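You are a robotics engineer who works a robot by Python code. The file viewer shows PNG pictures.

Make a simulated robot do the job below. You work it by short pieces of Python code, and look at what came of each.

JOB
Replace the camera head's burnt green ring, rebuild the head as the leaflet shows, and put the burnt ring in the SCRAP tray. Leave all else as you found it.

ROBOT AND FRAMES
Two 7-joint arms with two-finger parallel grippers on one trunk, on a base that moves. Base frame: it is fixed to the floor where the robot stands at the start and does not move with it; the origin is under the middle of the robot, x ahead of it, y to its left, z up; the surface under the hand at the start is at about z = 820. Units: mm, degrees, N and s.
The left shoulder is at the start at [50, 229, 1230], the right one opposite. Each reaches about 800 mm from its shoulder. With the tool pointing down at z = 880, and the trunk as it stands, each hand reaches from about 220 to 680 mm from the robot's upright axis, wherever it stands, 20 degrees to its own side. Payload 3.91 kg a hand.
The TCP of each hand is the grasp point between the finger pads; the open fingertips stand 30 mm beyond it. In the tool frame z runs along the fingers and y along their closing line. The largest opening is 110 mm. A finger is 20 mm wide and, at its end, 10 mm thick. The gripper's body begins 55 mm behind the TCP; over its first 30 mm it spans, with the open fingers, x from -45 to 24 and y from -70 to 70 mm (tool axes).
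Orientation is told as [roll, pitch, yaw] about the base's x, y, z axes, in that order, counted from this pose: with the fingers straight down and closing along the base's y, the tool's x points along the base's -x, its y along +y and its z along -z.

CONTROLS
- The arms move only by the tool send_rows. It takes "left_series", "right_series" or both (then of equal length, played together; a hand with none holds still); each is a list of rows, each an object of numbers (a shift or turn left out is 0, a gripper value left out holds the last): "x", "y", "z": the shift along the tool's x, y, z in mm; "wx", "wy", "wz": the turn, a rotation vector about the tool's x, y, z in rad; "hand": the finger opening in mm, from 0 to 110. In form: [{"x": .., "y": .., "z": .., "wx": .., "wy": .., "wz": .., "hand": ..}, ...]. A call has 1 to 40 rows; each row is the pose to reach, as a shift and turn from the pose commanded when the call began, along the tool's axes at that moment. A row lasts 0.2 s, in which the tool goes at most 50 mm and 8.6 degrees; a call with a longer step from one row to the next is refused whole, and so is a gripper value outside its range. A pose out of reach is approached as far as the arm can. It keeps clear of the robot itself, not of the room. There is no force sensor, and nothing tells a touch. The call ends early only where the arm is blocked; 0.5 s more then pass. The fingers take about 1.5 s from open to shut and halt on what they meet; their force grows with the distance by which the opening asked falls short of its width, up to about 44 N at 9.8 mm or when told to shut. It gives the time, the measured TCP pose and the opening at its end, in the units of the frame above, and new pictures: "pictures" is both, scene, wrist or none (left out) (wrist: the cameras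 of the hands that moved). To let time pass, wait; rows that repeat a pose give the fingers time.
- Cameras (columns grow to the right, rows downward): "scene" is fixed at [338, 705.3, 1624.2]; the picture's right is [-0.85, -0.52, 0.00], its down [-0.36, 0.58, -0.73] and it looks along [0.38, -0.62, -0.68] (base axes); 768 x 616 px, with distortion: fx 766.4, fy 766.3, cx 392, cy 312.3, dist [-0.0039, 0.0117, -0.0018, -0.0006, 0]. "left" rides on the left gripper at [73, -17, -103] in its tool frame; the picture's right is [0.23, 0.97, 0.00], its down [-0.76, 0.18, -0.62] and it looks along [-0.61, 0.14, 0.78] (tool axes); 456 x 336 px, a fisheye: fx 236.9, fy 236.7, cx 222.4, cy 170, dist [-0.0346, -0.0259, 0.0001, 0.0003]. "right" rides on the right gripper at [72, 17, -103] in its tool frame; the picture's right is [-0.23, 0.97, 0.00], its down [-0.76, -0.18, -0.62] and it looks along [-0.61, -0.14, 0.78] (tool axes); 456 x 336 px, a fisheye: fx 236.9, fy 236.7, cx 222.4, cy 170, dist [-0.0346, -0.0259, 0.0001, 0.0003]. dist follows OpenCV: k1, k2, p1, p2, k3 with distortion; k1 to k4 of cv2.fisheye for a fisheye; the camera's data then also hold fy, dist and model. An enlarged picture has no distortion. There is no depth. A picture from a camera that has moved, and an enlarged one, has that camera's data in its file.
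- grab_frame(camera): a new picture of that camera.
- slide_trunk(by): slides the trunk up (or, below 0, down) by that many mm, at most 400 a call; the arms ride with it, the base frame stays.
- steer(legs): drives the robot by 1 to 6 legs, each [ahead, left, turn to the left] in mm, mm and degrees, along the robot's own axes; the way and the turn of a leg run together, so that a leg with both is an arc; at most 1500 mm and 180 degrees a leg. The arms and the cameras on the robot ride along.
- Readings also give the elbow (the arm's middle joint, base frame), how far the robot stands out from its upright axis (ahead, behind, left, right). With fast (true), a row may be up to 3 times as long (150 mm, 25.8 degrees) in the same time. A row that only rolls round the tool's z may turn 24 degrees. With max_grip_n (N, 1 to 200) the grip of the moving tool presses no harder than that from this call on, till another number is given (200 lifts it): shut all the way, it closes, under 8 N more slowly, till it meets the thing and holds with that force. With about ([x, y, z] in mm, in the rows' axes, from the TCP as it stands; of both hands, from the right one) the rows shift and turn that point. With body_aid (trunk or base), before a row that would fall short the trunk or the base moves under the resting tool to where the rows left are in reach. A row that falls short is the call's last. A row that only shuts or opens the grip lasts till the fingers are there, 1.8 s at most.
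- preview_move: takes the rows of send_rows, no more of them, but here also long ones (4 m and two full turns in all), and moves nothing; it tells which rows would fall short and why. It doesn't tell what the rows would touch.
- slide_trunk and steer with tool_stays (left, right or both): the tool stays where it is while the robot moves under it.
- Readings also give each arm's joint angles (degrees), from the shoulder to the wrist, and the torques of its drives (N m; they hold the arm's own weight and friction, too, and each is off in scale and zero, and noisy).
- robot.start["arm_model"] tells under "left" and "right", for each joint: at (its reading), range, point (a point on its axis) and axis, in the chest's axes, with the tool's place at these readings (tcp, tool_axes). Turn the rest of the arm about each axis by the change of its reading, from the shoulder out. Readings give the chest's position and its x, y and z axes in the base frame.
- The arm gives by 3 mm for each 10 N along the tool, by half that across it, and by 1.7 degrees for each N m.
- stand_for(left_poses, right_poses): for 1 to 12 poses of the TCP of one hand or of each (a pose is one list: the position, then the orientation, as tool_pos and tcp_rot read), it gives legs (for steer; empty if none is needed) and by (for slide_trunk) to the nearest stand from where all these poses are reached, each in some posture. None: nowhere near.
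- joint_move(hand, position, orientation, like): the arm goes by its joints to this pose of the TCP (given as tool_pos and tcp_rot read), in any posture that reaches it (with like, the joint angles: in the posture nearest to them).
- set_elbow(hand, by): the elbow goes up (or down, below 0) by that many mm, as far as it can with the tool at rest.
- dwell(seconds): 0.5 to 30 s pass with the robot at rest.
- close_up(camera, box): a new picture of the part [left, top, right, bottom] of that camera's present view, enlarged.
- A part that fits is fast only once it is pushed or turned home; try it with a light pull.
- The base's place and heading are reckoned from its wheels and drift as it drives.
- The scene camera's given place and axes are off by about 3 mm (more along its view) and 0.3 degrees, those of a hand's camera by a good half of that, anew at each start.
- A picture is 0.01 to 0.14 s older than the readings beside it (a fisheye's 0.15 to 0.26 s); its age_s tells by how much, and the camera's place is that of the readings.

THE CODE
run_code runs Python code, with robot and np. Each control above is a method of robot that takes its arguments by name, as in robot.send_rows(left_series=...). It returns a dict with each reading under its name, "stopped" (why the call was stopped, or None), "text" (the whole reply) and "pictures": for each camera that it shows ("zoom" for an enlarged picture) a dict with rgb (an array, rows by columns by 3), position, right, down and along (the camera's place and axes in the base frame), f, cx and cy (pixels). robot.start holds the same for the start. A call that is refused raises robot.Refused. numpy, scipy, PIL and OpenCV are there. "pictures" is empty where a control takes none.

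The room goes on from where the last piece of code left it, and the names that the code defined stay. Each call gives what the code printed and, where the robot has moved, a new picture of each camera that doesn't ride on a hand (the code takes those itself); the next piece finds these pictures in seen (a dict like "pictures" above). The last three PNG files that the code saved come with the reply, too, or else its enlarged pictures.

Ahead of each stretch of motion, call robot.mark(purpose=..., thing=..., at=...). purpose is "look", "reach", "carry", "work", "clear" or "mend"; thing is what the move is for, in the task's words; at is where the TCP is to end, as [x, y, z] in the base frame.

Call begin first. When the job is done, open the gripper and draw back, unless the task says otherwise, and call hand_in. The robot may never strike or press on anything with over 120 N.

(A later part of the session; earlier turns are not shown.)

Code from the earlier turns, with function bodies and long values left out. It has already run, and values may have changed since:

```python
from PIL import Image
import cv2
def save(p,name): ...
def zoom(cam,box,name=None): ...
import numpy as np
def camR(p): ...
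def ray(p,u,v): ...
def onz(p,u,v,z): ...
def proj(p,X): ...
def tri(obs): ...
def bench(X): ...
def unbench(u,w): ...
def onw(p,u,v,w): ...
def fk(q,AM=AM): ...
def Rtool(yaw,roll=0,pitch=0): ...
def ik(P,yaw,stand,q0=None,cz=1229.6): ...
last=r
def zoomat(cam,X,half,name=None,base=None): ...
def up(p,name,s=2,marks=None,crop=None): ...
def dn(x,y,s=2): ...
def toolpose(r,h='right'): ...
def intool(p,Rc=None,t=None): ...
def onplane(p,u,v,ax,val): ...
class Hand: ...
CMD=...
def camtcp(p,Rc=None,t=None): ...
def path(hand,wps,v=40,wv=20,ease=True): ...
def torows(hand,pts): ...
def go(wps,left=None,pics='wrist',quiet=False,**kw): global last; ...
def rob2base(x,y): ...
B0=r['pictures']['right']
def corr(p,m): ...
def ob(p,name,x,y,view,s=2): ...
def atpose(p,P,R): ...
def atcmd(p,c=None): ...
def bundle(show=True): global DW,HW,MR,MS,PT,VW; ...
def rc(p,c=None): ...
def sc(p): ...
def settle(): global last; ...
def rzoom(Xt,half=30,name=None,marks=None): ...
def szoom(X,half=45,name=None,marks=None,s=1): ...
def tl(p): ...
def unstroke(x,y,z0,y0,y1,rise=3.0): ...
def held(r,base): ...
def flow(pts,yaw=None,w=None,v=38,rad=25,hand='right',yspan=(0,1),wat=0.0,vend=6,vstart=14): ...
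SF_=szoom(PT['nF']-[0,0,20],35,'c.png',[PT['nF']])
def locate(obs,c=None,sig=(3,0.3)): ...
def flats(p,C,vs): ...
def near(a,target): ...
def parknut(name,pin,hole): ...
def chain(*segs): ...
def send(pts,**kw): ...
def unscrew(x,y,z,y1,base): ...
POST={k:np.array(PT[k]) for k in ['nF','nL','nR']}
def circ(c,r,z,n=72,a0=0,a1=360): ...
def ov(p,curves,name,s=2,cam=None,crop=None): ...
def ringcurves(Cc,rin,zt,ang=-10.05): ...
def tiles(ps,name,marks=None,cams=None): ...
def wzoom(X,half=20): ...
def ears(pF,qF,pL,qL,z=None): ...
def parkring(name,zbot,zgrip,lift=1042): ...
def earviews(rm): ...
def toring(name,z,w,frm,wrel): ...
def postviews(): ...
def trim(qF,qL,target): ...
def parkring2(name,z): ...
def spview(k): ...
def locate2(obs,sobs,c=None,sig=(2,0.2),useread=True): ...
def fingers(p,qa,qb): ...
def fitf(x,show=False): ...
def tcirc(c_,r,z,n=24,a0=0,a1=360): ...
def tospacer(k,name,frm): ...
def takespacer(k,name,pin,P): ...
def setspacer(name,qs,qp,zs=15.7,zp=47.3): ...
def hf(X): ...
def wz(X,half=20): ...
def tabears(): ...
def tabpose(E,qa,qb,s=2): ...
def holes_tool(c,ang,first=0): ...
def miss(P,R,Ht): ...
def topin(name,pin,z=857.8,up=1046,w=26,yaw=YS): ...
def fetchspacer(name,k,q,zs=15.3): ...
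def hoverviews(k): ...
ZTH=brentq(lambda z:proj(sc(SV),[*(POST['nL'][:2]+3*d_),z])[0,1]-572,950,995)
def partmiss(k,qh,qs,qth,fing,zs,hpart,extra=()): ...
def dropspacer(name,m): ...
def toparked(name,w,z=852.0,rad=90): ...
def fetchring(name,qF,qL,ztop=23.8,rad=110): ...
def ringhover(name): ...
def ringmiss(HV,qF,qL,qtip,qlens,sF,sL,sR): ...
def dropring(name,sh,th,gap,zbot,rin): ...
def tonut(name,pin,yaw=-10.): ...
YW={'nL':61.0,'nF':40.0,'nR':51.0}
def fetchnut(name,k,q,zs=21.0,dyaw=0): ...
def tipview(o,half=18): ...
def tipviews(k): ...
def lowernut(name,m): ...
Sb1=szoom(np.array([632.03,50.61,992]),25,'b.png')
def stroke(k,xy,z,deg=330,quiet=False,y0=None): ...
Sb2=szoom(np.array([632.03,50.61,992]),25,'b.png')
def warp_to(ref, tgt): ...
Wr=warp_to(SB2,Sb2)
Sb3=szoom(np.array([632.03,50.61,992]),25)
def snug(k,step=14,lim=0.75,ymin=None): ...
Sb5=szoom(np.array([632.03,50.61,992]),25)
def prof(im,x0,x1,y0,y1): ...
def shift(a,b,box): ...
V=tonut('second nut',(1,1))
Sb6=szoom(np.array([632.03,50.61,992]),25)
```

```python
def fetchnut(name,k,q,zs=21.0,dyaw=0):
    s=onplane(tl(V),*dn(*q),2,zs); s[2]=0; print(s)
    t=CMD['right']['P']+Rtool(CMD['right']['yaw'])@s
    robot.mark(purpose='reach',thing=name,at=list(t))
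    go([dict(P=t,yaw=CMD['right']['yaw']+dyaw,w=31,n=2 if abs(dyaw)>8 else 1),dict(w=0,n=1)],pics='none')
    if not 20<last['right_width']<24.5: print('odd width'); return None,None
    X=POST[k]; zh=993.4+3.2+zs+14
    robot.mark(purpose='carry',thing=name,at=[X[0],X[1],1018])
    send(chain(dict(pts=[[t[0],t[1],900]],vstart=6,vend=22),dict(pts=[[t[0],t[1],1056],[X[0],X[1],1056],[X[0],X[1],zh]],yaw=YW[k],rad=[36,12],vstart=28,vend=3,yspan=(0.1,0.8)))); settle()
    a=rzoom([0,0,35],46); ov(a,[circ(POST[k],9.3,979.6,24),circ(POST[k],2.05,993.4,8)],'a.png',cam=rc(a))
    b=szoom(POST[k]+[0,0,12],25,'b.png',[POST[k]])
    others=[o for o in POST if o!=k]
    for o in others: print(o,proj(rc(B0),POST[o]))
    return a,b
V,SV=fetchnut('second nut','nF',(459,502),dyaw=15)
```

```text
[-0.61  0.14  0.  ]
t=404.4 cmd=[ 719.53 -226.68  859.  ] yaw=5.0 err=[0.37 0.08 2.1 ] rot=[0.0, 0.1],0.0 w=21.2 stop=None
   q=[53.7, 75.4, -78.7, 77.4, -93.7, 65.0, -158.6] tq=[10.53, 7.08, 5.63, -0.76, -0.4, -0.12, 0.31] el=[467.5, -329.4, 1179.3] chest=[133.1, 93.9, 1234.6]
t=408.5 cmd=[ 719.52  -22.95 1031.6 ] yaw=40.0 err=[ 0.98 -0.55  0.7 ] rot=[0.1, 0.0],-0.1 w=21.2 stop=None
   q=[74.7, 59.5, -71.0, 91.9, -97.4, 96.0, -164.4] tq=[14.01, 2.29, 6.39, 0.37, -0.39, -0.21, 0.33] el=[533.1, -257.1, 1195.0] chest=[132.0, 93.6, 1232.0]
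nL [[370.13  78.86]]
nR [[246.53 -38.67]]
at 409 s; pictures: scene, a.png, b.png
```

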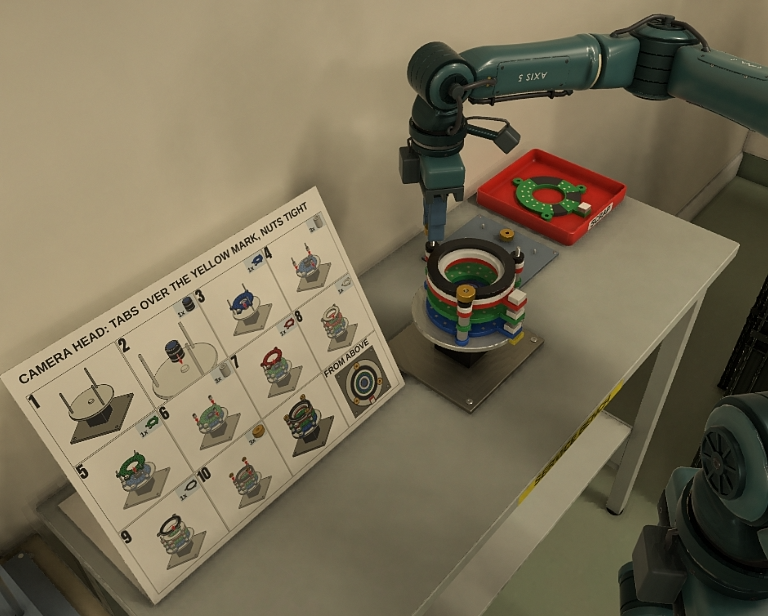

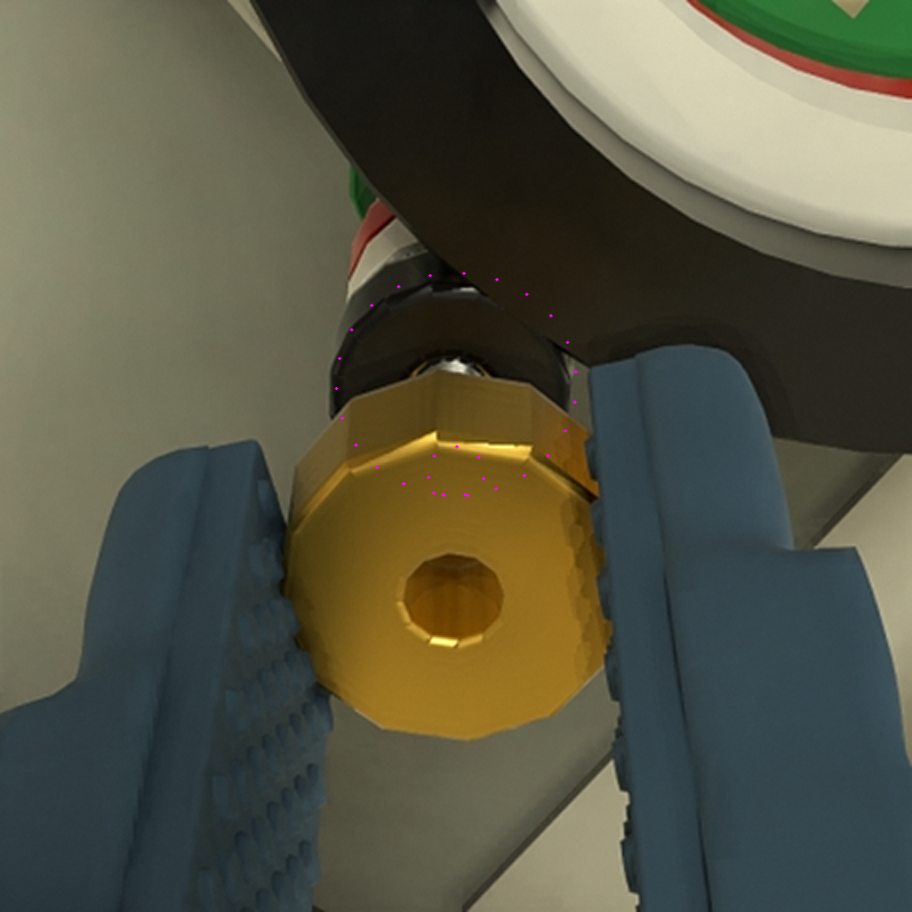

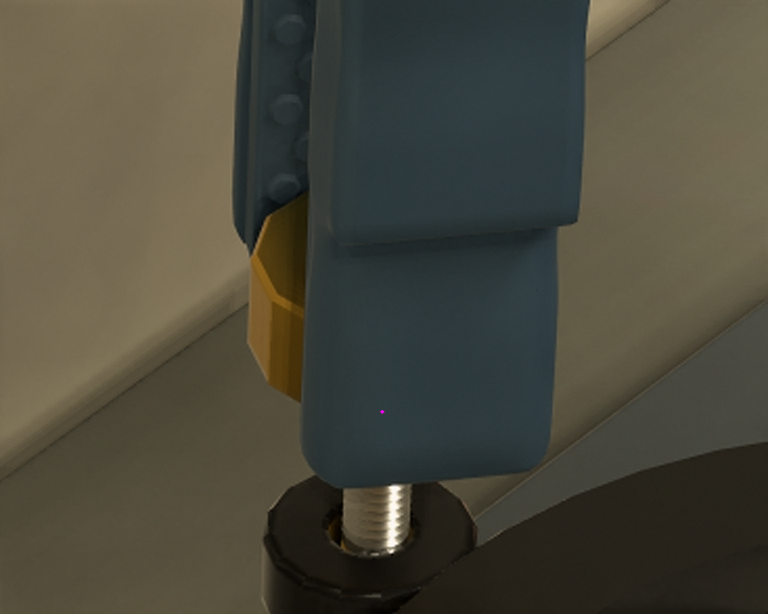

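```python
T1=tipview('nL'); up(T1,'a.png',marks=proj(rc(T1),POST['nL'])); print(proj(rc(T1),POST['nL'])*2+.5)
T2=rzoom([0,0,45],16); up(T2,'b.png')
print(ZTH,HW,DW)
```

```text
[[391.09 519.41]]
979.8161300365832 9.690609606499905 0.5945907861883846
at 409 s; pictures: a.png, b.png
```

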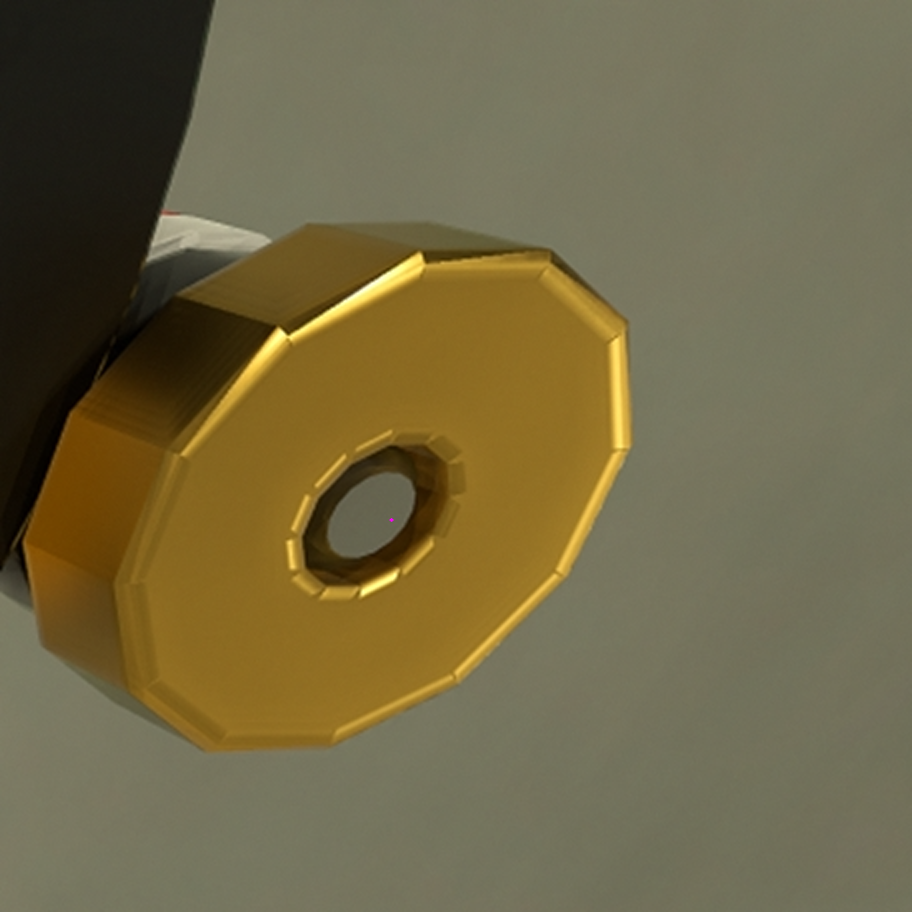

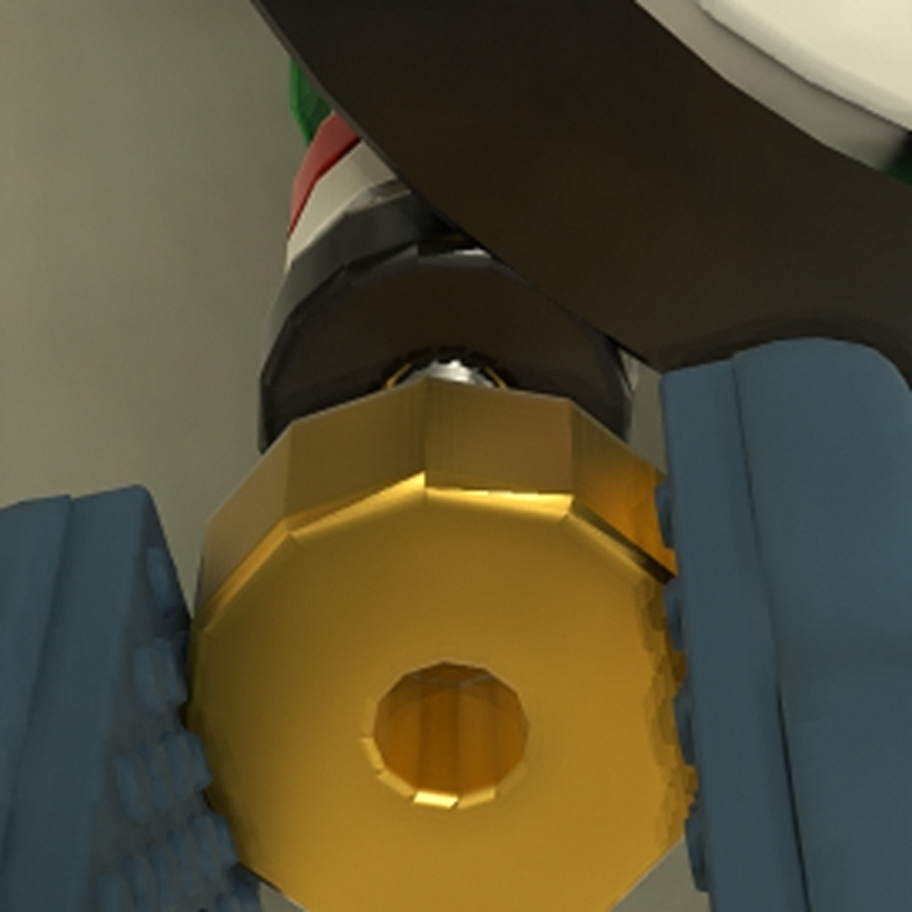

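```python
Xq=onplane(tl(T2),*dn(447,361),2,52); qth=tuple(proj(tl(V),Xq)[0]*2+.5); print(qth)
m,sp=partmiss('nF',(452,599),None,qth,None,21.3,14,extra=[(T1,POST['nL'],(372,515))])
m2,sp2=partmiss('nF',(452,599),None,None,None,21.3,14,extra=[(T1,POST['nL'],(372,515))])
def nutmodel(B,yaw):
    a=np.radians(yaw+15+30*np.arange(12)); R=12.0/np.cos(np.radians(15))*0.985
    return [np.c_[B[0]+r*np.cos(a),B[1]+r*np.sin(a),np.full(12,B[2]+z)] for r,z in ((12.0,13.7),(12.0,4.2))]
B=POST['nF']-m
ov(SV,nutmodel(B,40)+[circ(POST['nF'],3,979.8,24)],'b.png',s=1,cam=sc(SV))
```

```text
(np.float64(450.98188818999506), np.float64(359.3724707542177))
[0.0, 0.3, 1.7, 0.0, 1.2, 0.9]
hand [-0.53  0.14  0.3 ] part [-0.42 -0.34 21.3 ] post minus part bottom [ 0.05 -0.18 -3.37]
[0.0, 0.4, 0.1, 0.0, 0.0]
hand [-0.23  0.63  0.5 ] part [-0.42 -0.34 21.3 ] post minus part bottom [-0.31 -0.65 -3.57]
at 409 s; pictures: b.png
```

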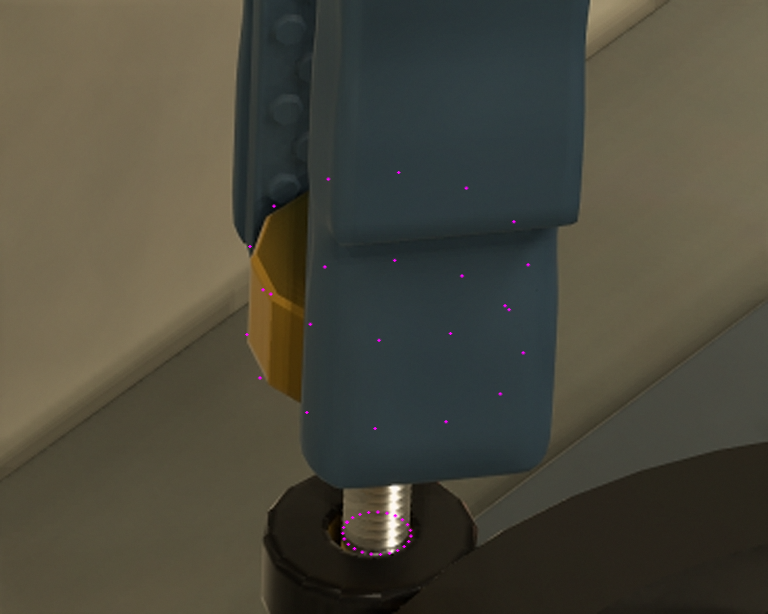

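```python
lowernut('second nut',np.array([-0.1,-0.35,-3.4]))
A0=rzoom([0,0,22],45,'a.png')
Sf0=szoom(np.array([*POST['nF'][:2],992]),25)
Wf=warp_to(SF_,Sf0)
Image.fromarray(np.hstack([Wf[100:600,150:620],Sf0['rgb'][100:600,150:620]])).save('b.png')
```

```text
t=410.5 cmd=[ 719.42  -23.3  1017.4 ] yaw=40.0 err=[ 0.18 -0.4   1.9 ] rot=[0.1, 0.0],-0.1 w=21.2 stop=None
   q=[73.4, 59.4, -71.4, 91.6, -98.1, 94.3, -164.7] tq=[12.74, 2.18, 5.65, -0.62, -0.66, 0.06, 0.28] el=[530.0, -259.0, 1191.6] chest=[131.7, 93.8, 1232.1]
[719.6, -23.7, 1019.3] [13.15, 2.72, 5.48, -0.3, -0.59, 0.02, 0.31]
at 411 s; pictures: scene, a.png, b.png
```

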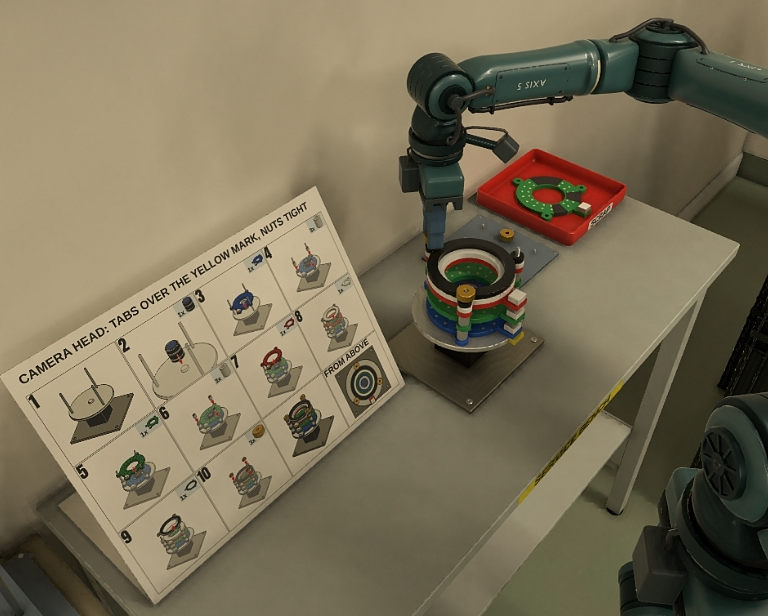

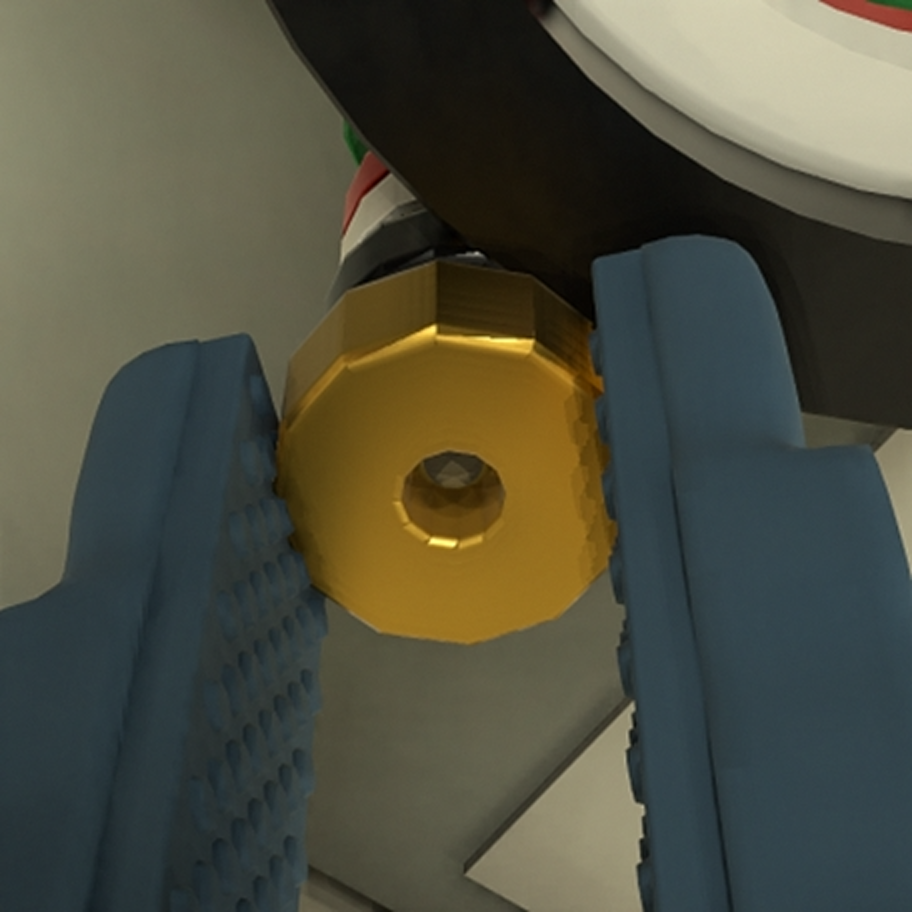

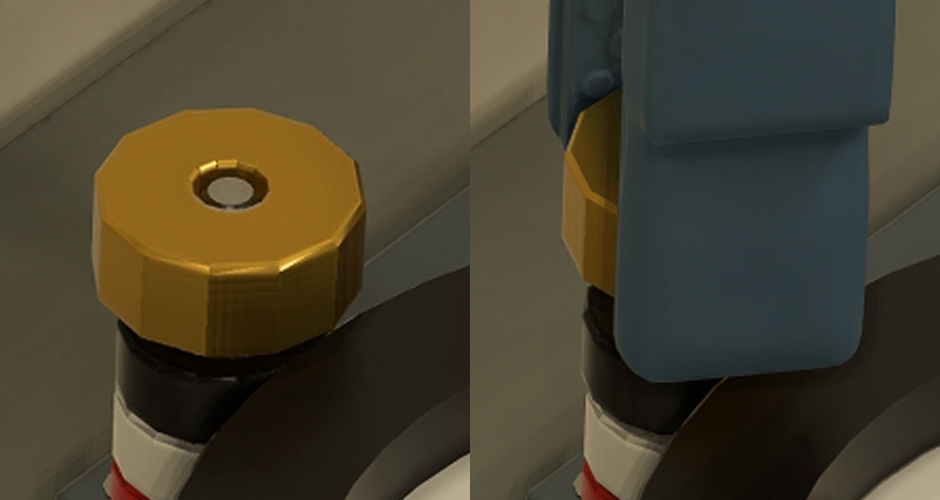

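```python
robot.mark(purpose='work',thing='second nut',at=[719.5,-23.1,1016.3])
go([dict(P=[719.5,-23.1,1016.3],yaw=-290,wv=22.5)],pics='none')
A1=rzoom([0,0,22],45,'a.png')
Sf1=szoom(np.array([*POST['nF'][:2],992]),25)
Image.fromarray(np.hstack([Wf[100:600,150:620],Sf1['rgb'][100:600,150:620]])).save('b.png')
for z in (993.5,994.5,995.5,996.5): print(z,proj(sc(Sf1),[*POST['nF'][:2],z]))
```

```text
t=414.5 cmd=[ 719.5  -23.1 1016.3] yaw=-290.0 err=[ 0.9 -1.7  2.6] rot=[0.0, 0.2],0.1 w=21.2 stop=None
   q=[61.7, 56.2, -55.1, 91.6, -105.3, 101.0, 163.7] tq=[13.85, 3.27, 6.01, 0.63, -0.53, 0.0, 0.27] el=[531.2, -250.1, 1157.5] chest=[132.3, 93.9, 1235.0]
993.5 [[381.26 285.76]]
994.5 [[381.67 276.64]]
995.5 [[382.08 267.52]]
996.5 [[382.49 258.38]]
at 414 s; pictures: scene, a.png, b.png
```

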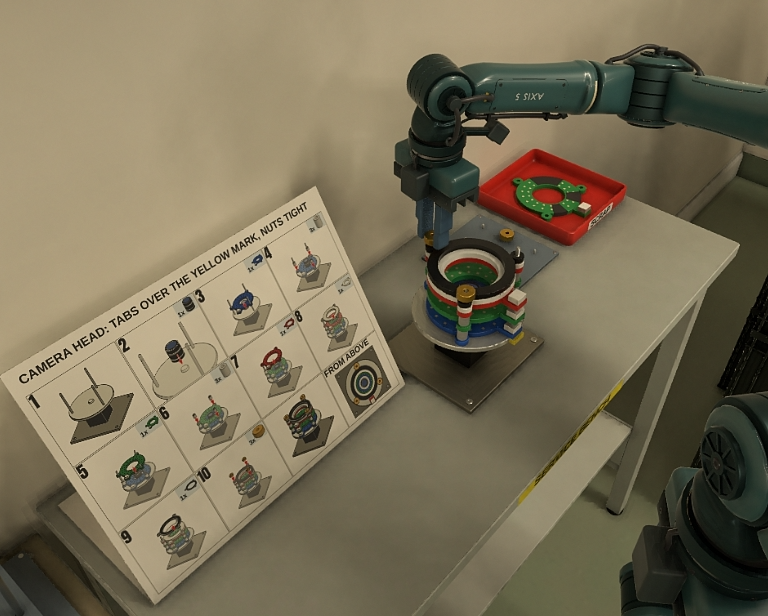

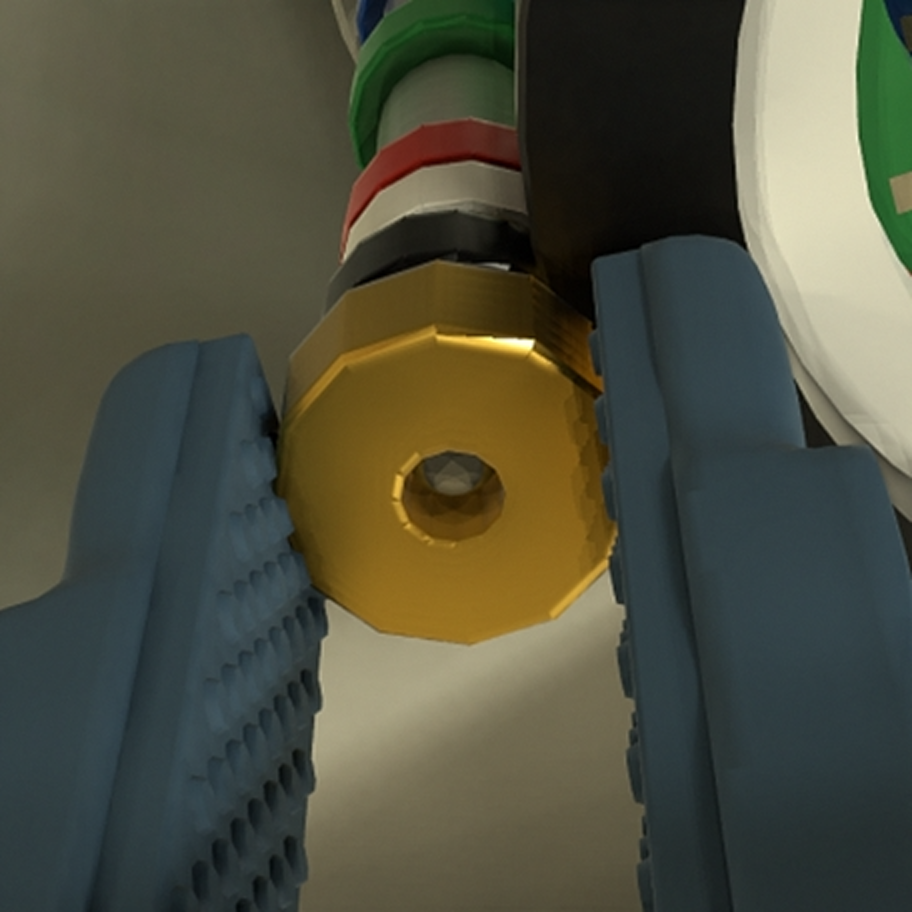

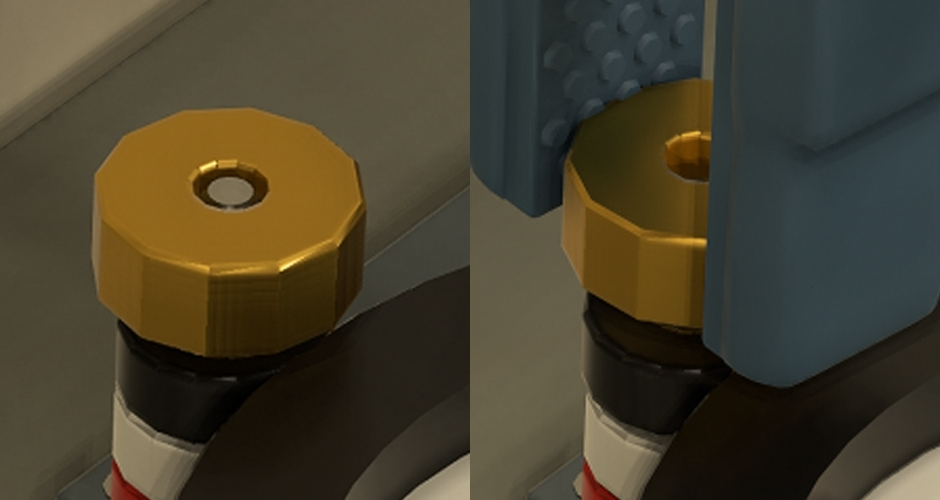

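```python
robot.mark(purpose='work',thing='second nut',at=[719.5,-23.1,1013.7])
for z in (1016.1,1015.3,1014.6):
    r=stroke('nF',(719.5,-23.1),z)
    if r['stopped'] or r['right_joint torques'][6]>0.55: break
A3=rzoom([0,0,22],45,'a.png')
Sf3=szoom(np.array([*POST['nF'][:2],992]),25)
Image.fromarray(np.hstack([Wf[100:600,150:620],Sf3['rgb'][100:600,150:620]])).save('b.png')
```

```text
t=421.7 cmd=[ 719.5   -23.1  1015.18] yaw=-290.0 err=[-1.   -0.4   1.32] rot=[0.1, 0.0],-0.1 w=22.7 stop=None
   q=[62.1, 56.6, -55.7, 91.8, -104.9, 100.6, 164.0] tq=[12.88, 2.84, 5.78, 1.1, -0.09, 0.18, 0.32] el=[529.4, -253.2, 1156.0] chest=[132.0, 92.5, 1234.0]
t=429.2 cmd=[ 719.5   -23.1  1014.38] yaw=-290.0 err=[-0.5  -2.    1.32] rot=[-0.2, 0.1],-0.2 w=22.5 stop=None
   q=[63.3, 57.2, -57.7, 92.0, -104.2, 99.7, 164.3] tq=[13.79, 1.48, 6.37, 1.63, 0.1, -0.49, 0.33] el=[529.9, -254.9, 1161.1] chest=[131.9, 92.0, 1234.1]
t=436.7 cmd=[ 719.5   -23.1  1013.68] yaw=-290.0 err=[ 0.3  -1.    1.62] rot=[-0.2, -0.3],0.0 w=21.0 stop=None
   q=[62.5, 57.0, -56.9, 92.0, -104.6, 99.4, 164.1] tq=[13.74, 4.08, 6.47, 0.7, -0.23, 0.41, 0.39] el=[528.6, -251.7, 1160.6] chest=[132.4, 94.4, 1235.2]
at 437 s; pictures: scene, a.png, b.png
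```

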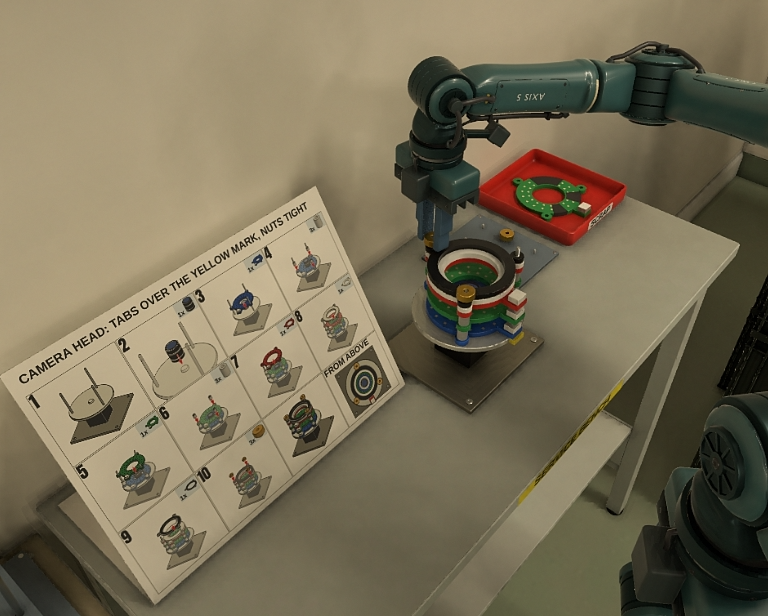

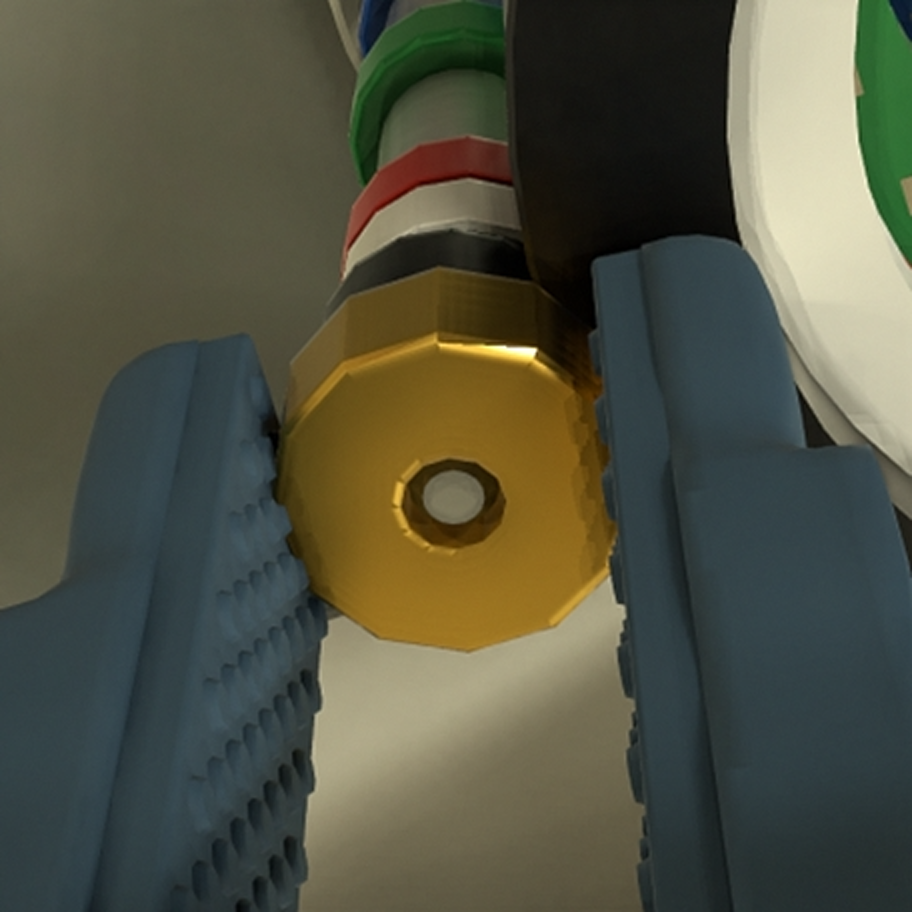

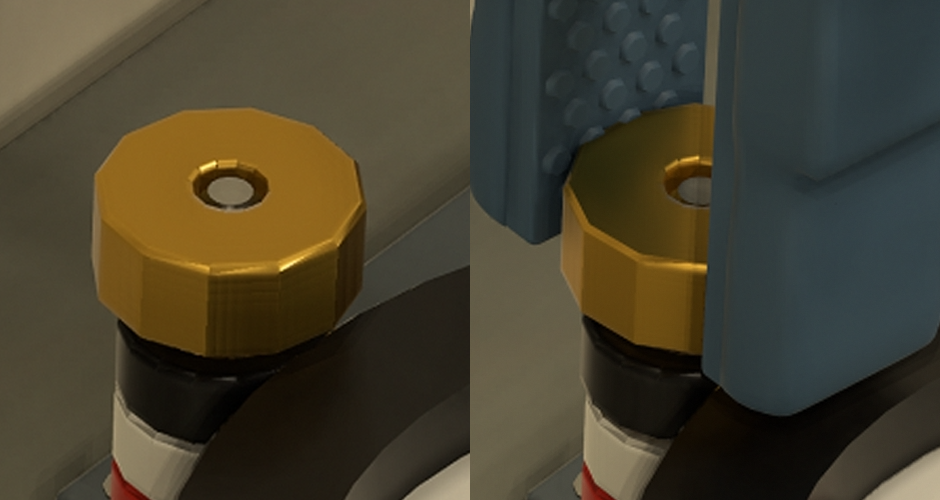

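```python
robot.mark(purpose='work',thing='second nut',at=[719.5,-23.1,1013.3])
r=stroke('nF',(719.5,-23.1),1014.1,deg=165,y0=-20)
if r['right_joint torques'][6]<0.66:
    snug('nF',step=15,lim=0.66)
A4=rzoom([0,0,22],45,'a.png')
Sf4=szoom(np.array([*POST['nF'][:2],992]),25)
Image.fromarray(np.hstack([Wf[100:600,150:620],Sf4['rgb'][100:600,150:620]])).save('b.png')
```

```text
t=442.3 cmd=[ 719.5   -23.1  1013.64] yaw=-185.0 err=[ 0.1  -0.5   1.86] rot=[0.0, 0.0],0.5 w=21.0 stop=None
   q=[67.0, 58.1, -63.1, 91.7, -101.7, 97.3, 59.0] tq=[13.96, 4.17, 6.93, -0.65, -0.77, -0.08, 0.63] el=[529.5, -256.1, 1170.0] chest=[131.7, 93.5, 1233.6]
442.9 -200.0 0.7 21.0 [13.37, 4.6, 6.37, -0.39, -0.74, 0.47, 0.73] None
at 443 s; pictures: scene, a.png, b.png
```

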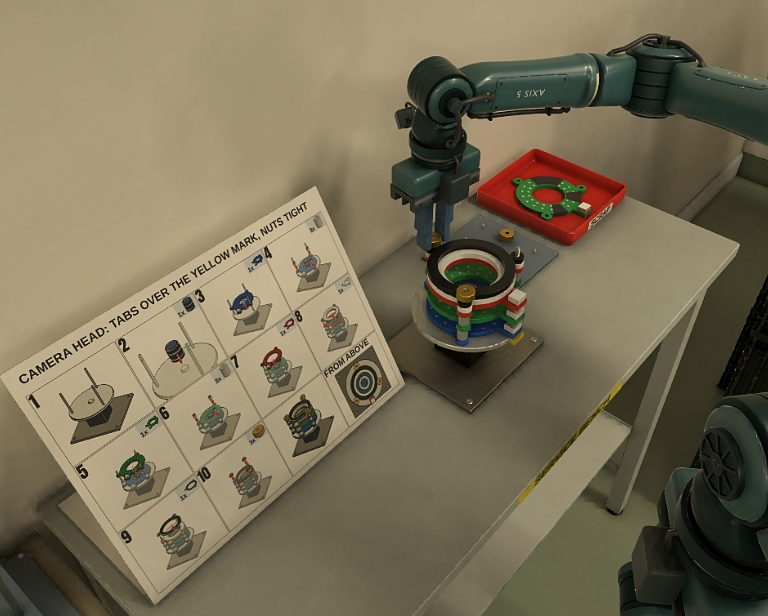

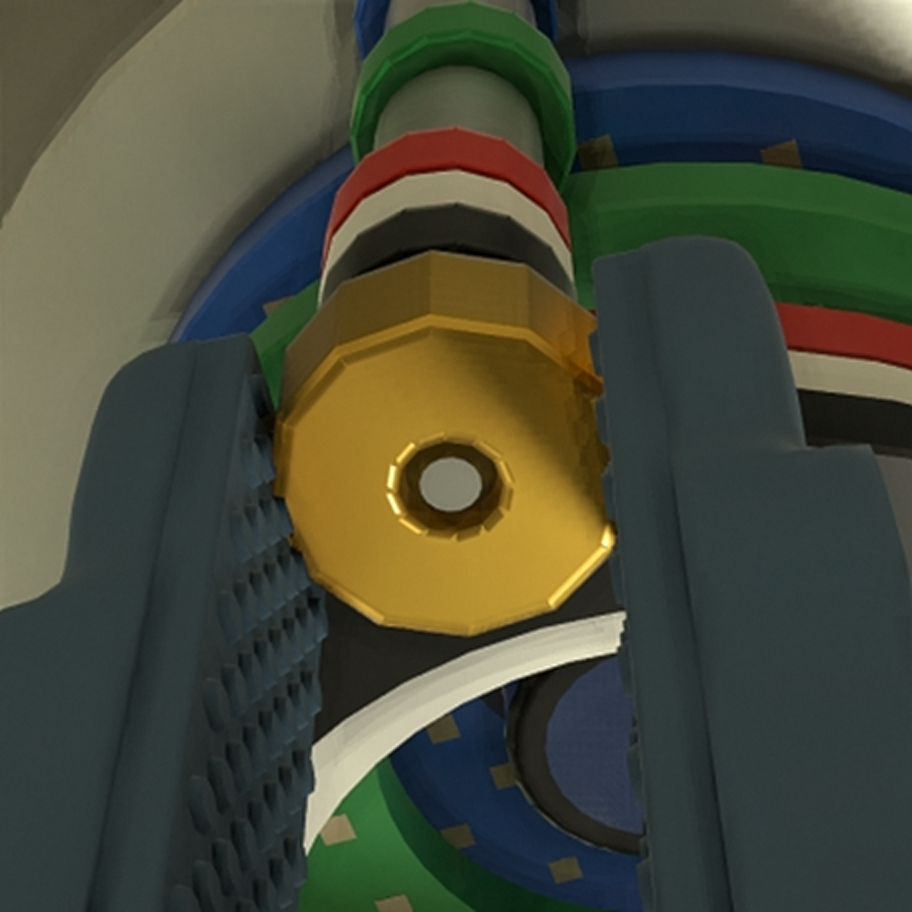

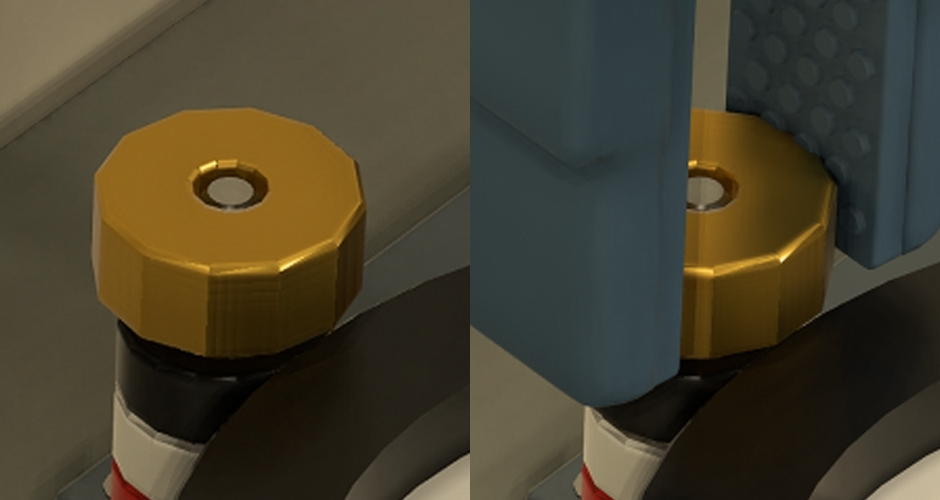

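```python
print('hole',shift(Wf,Sf4['rgb'],(375,252,425,275)),'tip',shift(Wf,Sf4['rgb'],(375,274,407,300)),'back',shift(Wf,Sf4['rgb'],(376,198,402,220)),'front',shift(Wf,Sf4['rgb'],(370,445,425,470)))
Image.fromarray(cv2.resize(np.hstack([Wf[190:480,340:470],Sf4['rgb'][190:480,340:470]]),None,fx=3,fy=3,interpolation=cv2.INTER_CUBIC)).save('a.png')
```

```text
hole (np.float64(-6.57), np.float64(0.83), 0.801) tip (np.float64(0.44), np.float64(-0.19), 0.969) back (np.float64(-3.7), np.float64(-0.34), 0.691) front (np.float64(-3.78), np.float64(0.76), 0.914)
at 443 s; pictures: a.png
```

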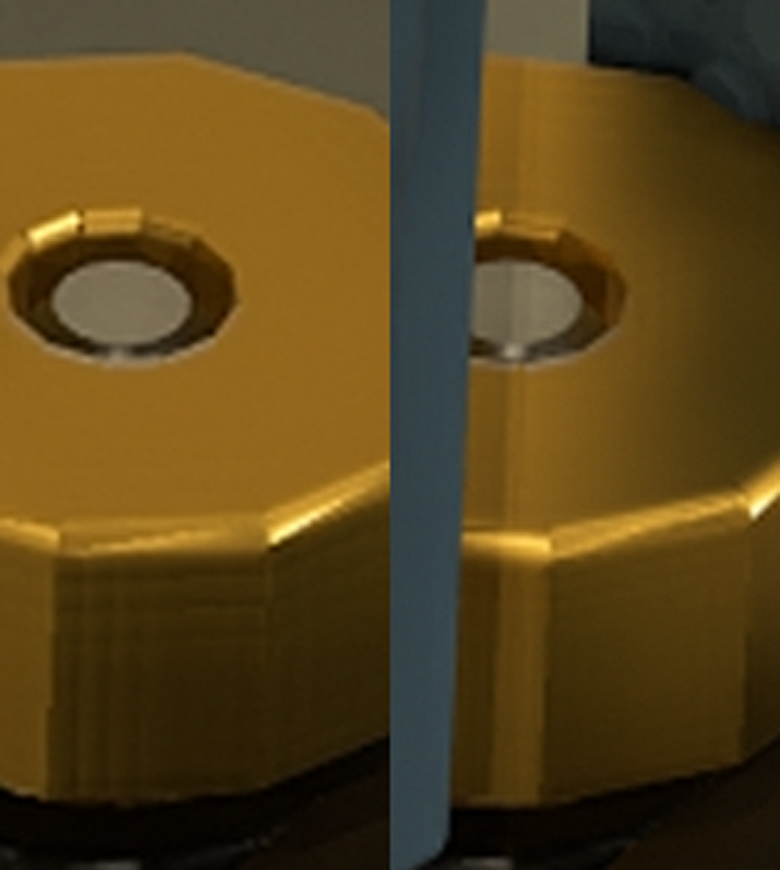

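```python
robot.mark(purpose='work',thing='second nut',at=[719.5,-23.1,1013.5])
snug('nF',step=15,lim=0.0)
Sf5=szoom(np.array([*POST['nF'][:2],992]),25)
A5=rzoom([0,0,22],45,'a.png')
Image.fromarray(np.hstack([Wf[100:600,150:620],Sf5['rgb'][100:600,150:620]])).save('b.png')
```

```text
443.5 -215.0 1.2 21.6 [13.52, 4.53, 6.47, -0.34, -0.85, 0.17, 0.97] None
at 444 s; pictures: scene, a.png, b.png
```

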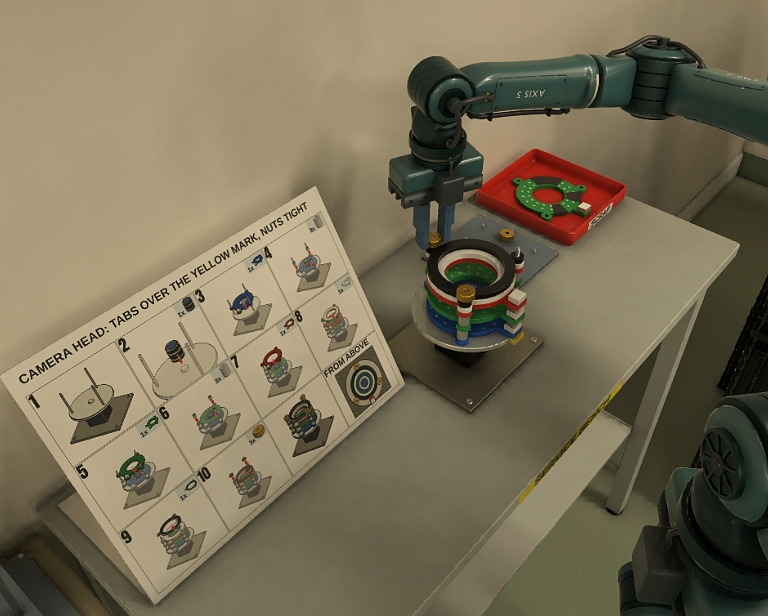

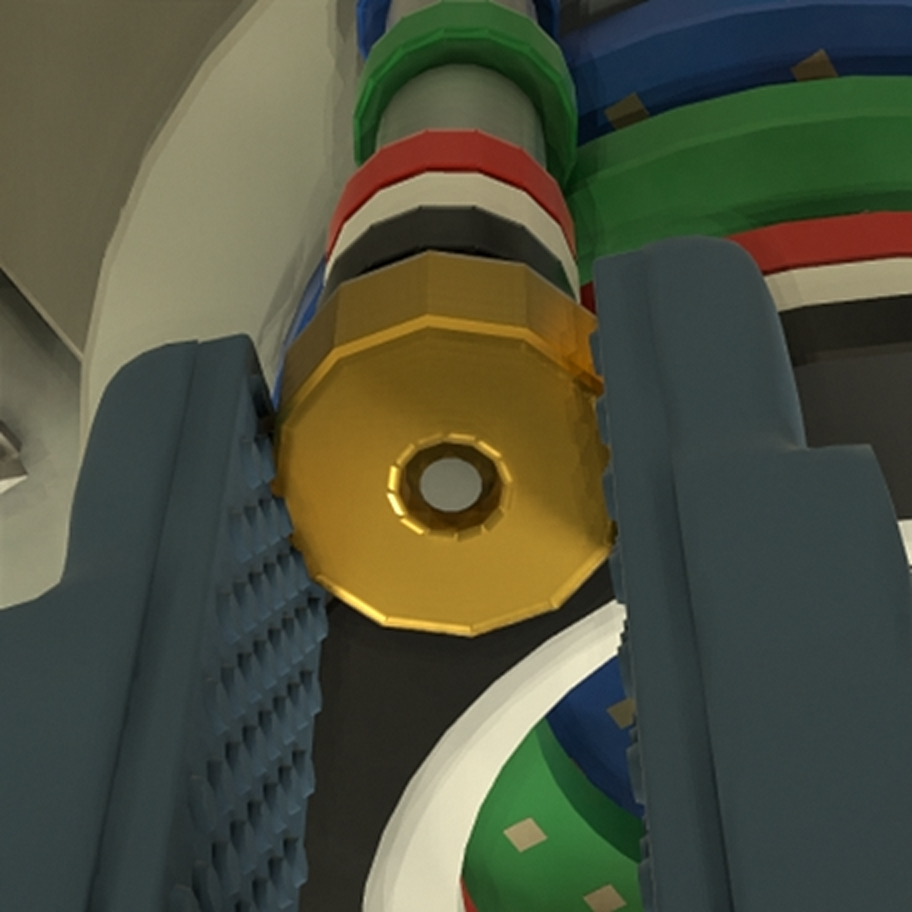

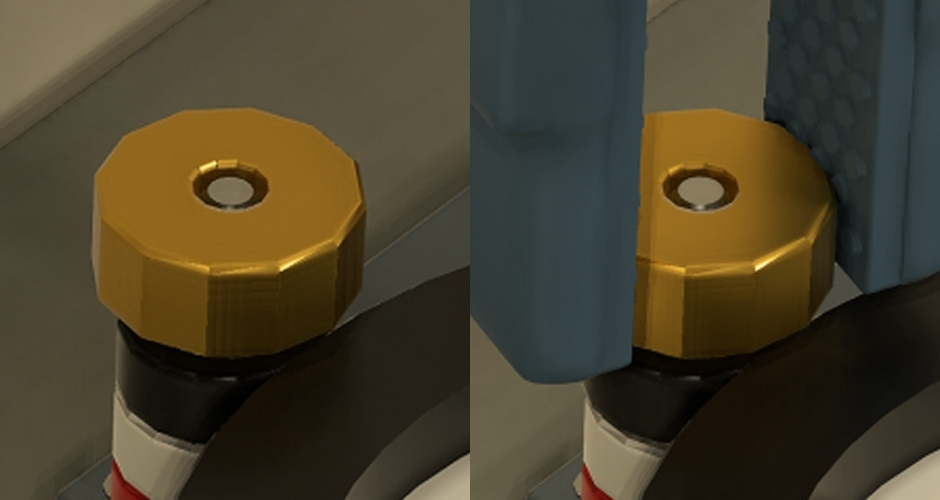

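```python
robot.mark(purpose='clear',thing='second nut',at=[719.5,-23.1,1030])
go([dict(w=32,n=1)],pics='none')
V=tonut('third nut',(1,2))
Sf6=szoom(np.array([*POST['nF'][:2],992]),25)
Image.fromarray(np.hstack([Wf[100:600,150:620],Sf6['rgb'][100:600,150:620]])).save('b.png')
```

```text
t=444.2 cmd=[ 719.5   -23.1  1013.56] yaw=-215.0 err=[-0.1  -0.8   1.14] rot=[-0.1, 0.0],0.0 w=32.5 stop=None
   q=[65.6, 58.1, -61.2, 91.9, -102.4, 97.9, 89.3] tq=[14.17, 2.38, 6.12, 0.78, -0.44, -0.1, 0.32] el=[531.1, -255.3, 1163.8] chest=[131.9, 93.3, 1233.6]
34
t=451.5 cmd=[ 709.64 -275.75  859.  ] yaw=-10.0 err=[ 0.36 -1.05  3.2 ] rot=[-0.2, 0.1],-0.3 w=36.5 stop=None
   q=[44.1, 79.2, -70.4, 74.9, -91.2, 63.3, -150.6] tq=[9.13, 8.53, 5.27, -0.69, -0.43, -0.23, 0.33] el=[449.8, -343.6, 1186.1] chest=[132.7, 93.4, 1237.8]
at 452 s; pictures: scene, a.png, b.png
```

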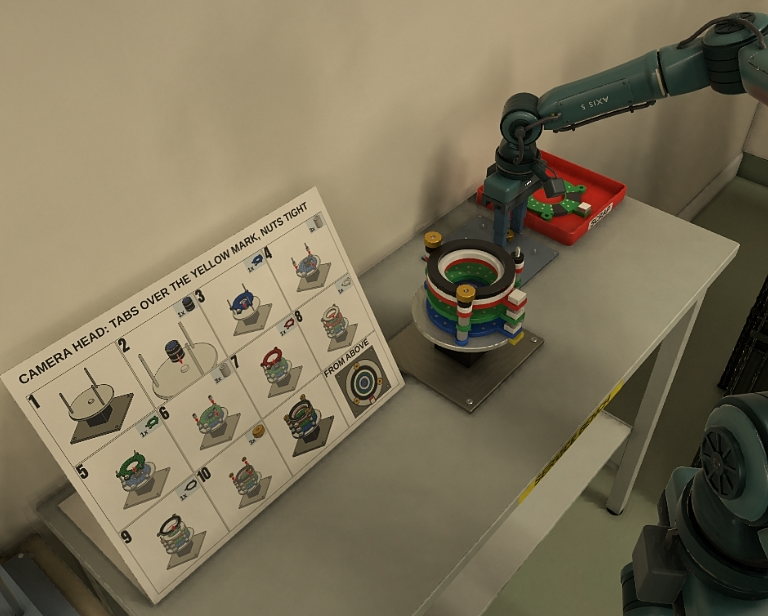

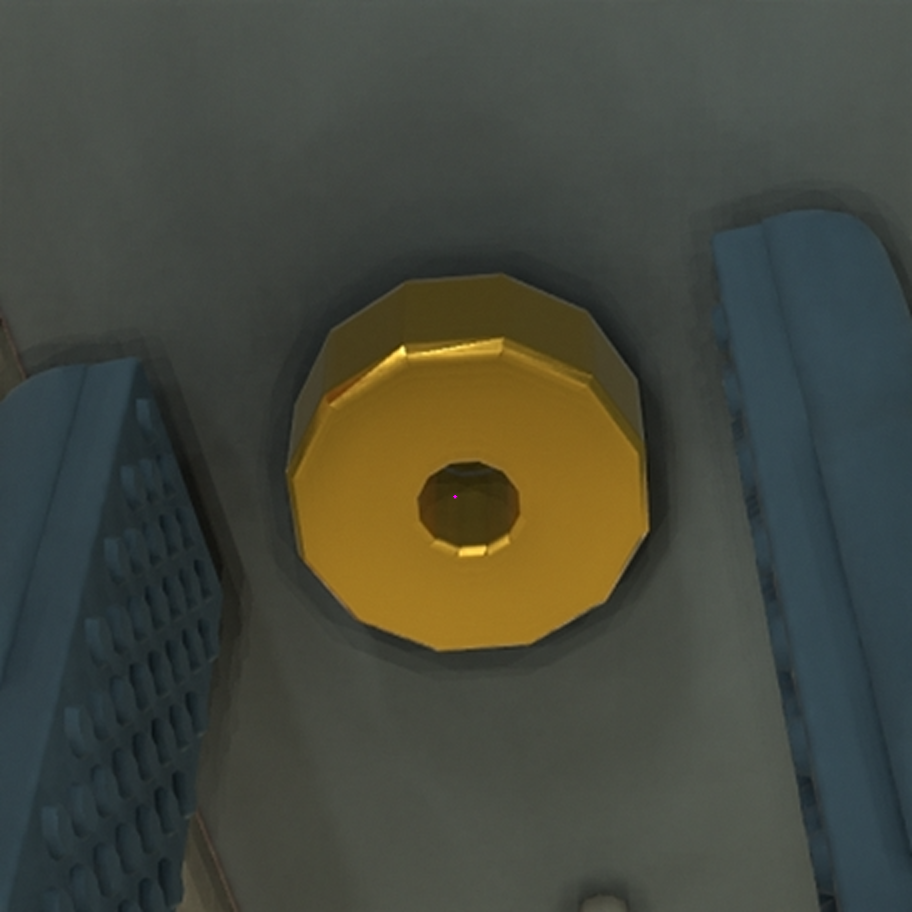

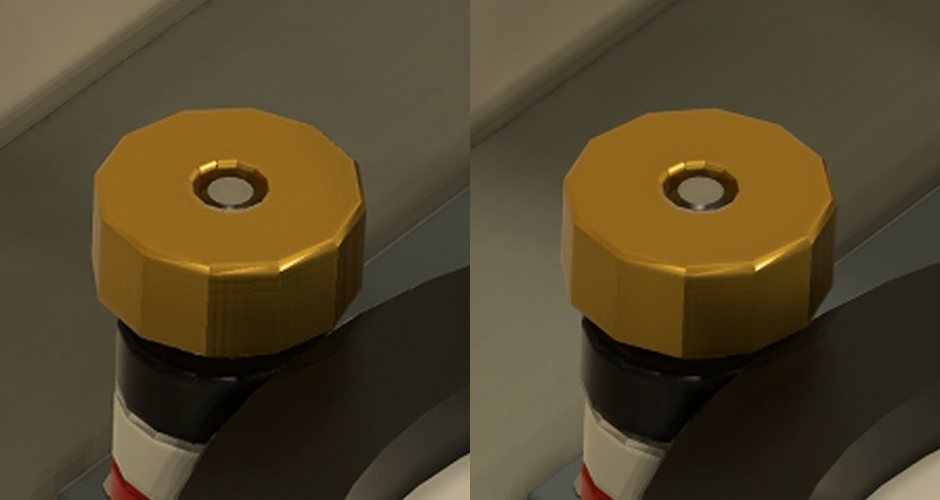

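```python
V,SV=fetchnut('third nut','nR',(469,506),dyaw=14)
```

```text
[-1.04  0.7   0.  ]
t=453.2 cmd=[ 710.79 -275.24  859.  ] yaw=4.0 err=[ 2.21 -1.36  2.5 ] rot=[-0.3, 0.2],-0.1 w=21.3 stop=None
   q=[44.0, 78.9, -70.0, 74.4, -91.4, 63.5, -165.0] tq=[9.45, 9.39, 5.4, -0.71, -0.4, -0.14, 0.31] el=[451.9, -342.8, 1188.2] chest=[132.8, 93.5, 1237.8]
t=457.5 cmd=[ 612.11  -61.94 1031.6 ] yaw=51.0 err=[ 0.19 -0.26  1.9 ] rot=[0.0, -0.1],-0.2 w=21.0 stop=None
   q=[62.7, 76.2, -61.8, 119.6, -94.7, 94.4, -164.7] tq=[10.07, 4.06, 6.03, -0.32, -0.4, -0.2, 0.25] el=[474.8, -327.7, 1201.9] chest=[131.9, 93.0, 1236.7]
nF [[186.08 225.78]]
nL [[302.83 208.69]]
at 458 s; pictures: scene, a.png, b.png
```

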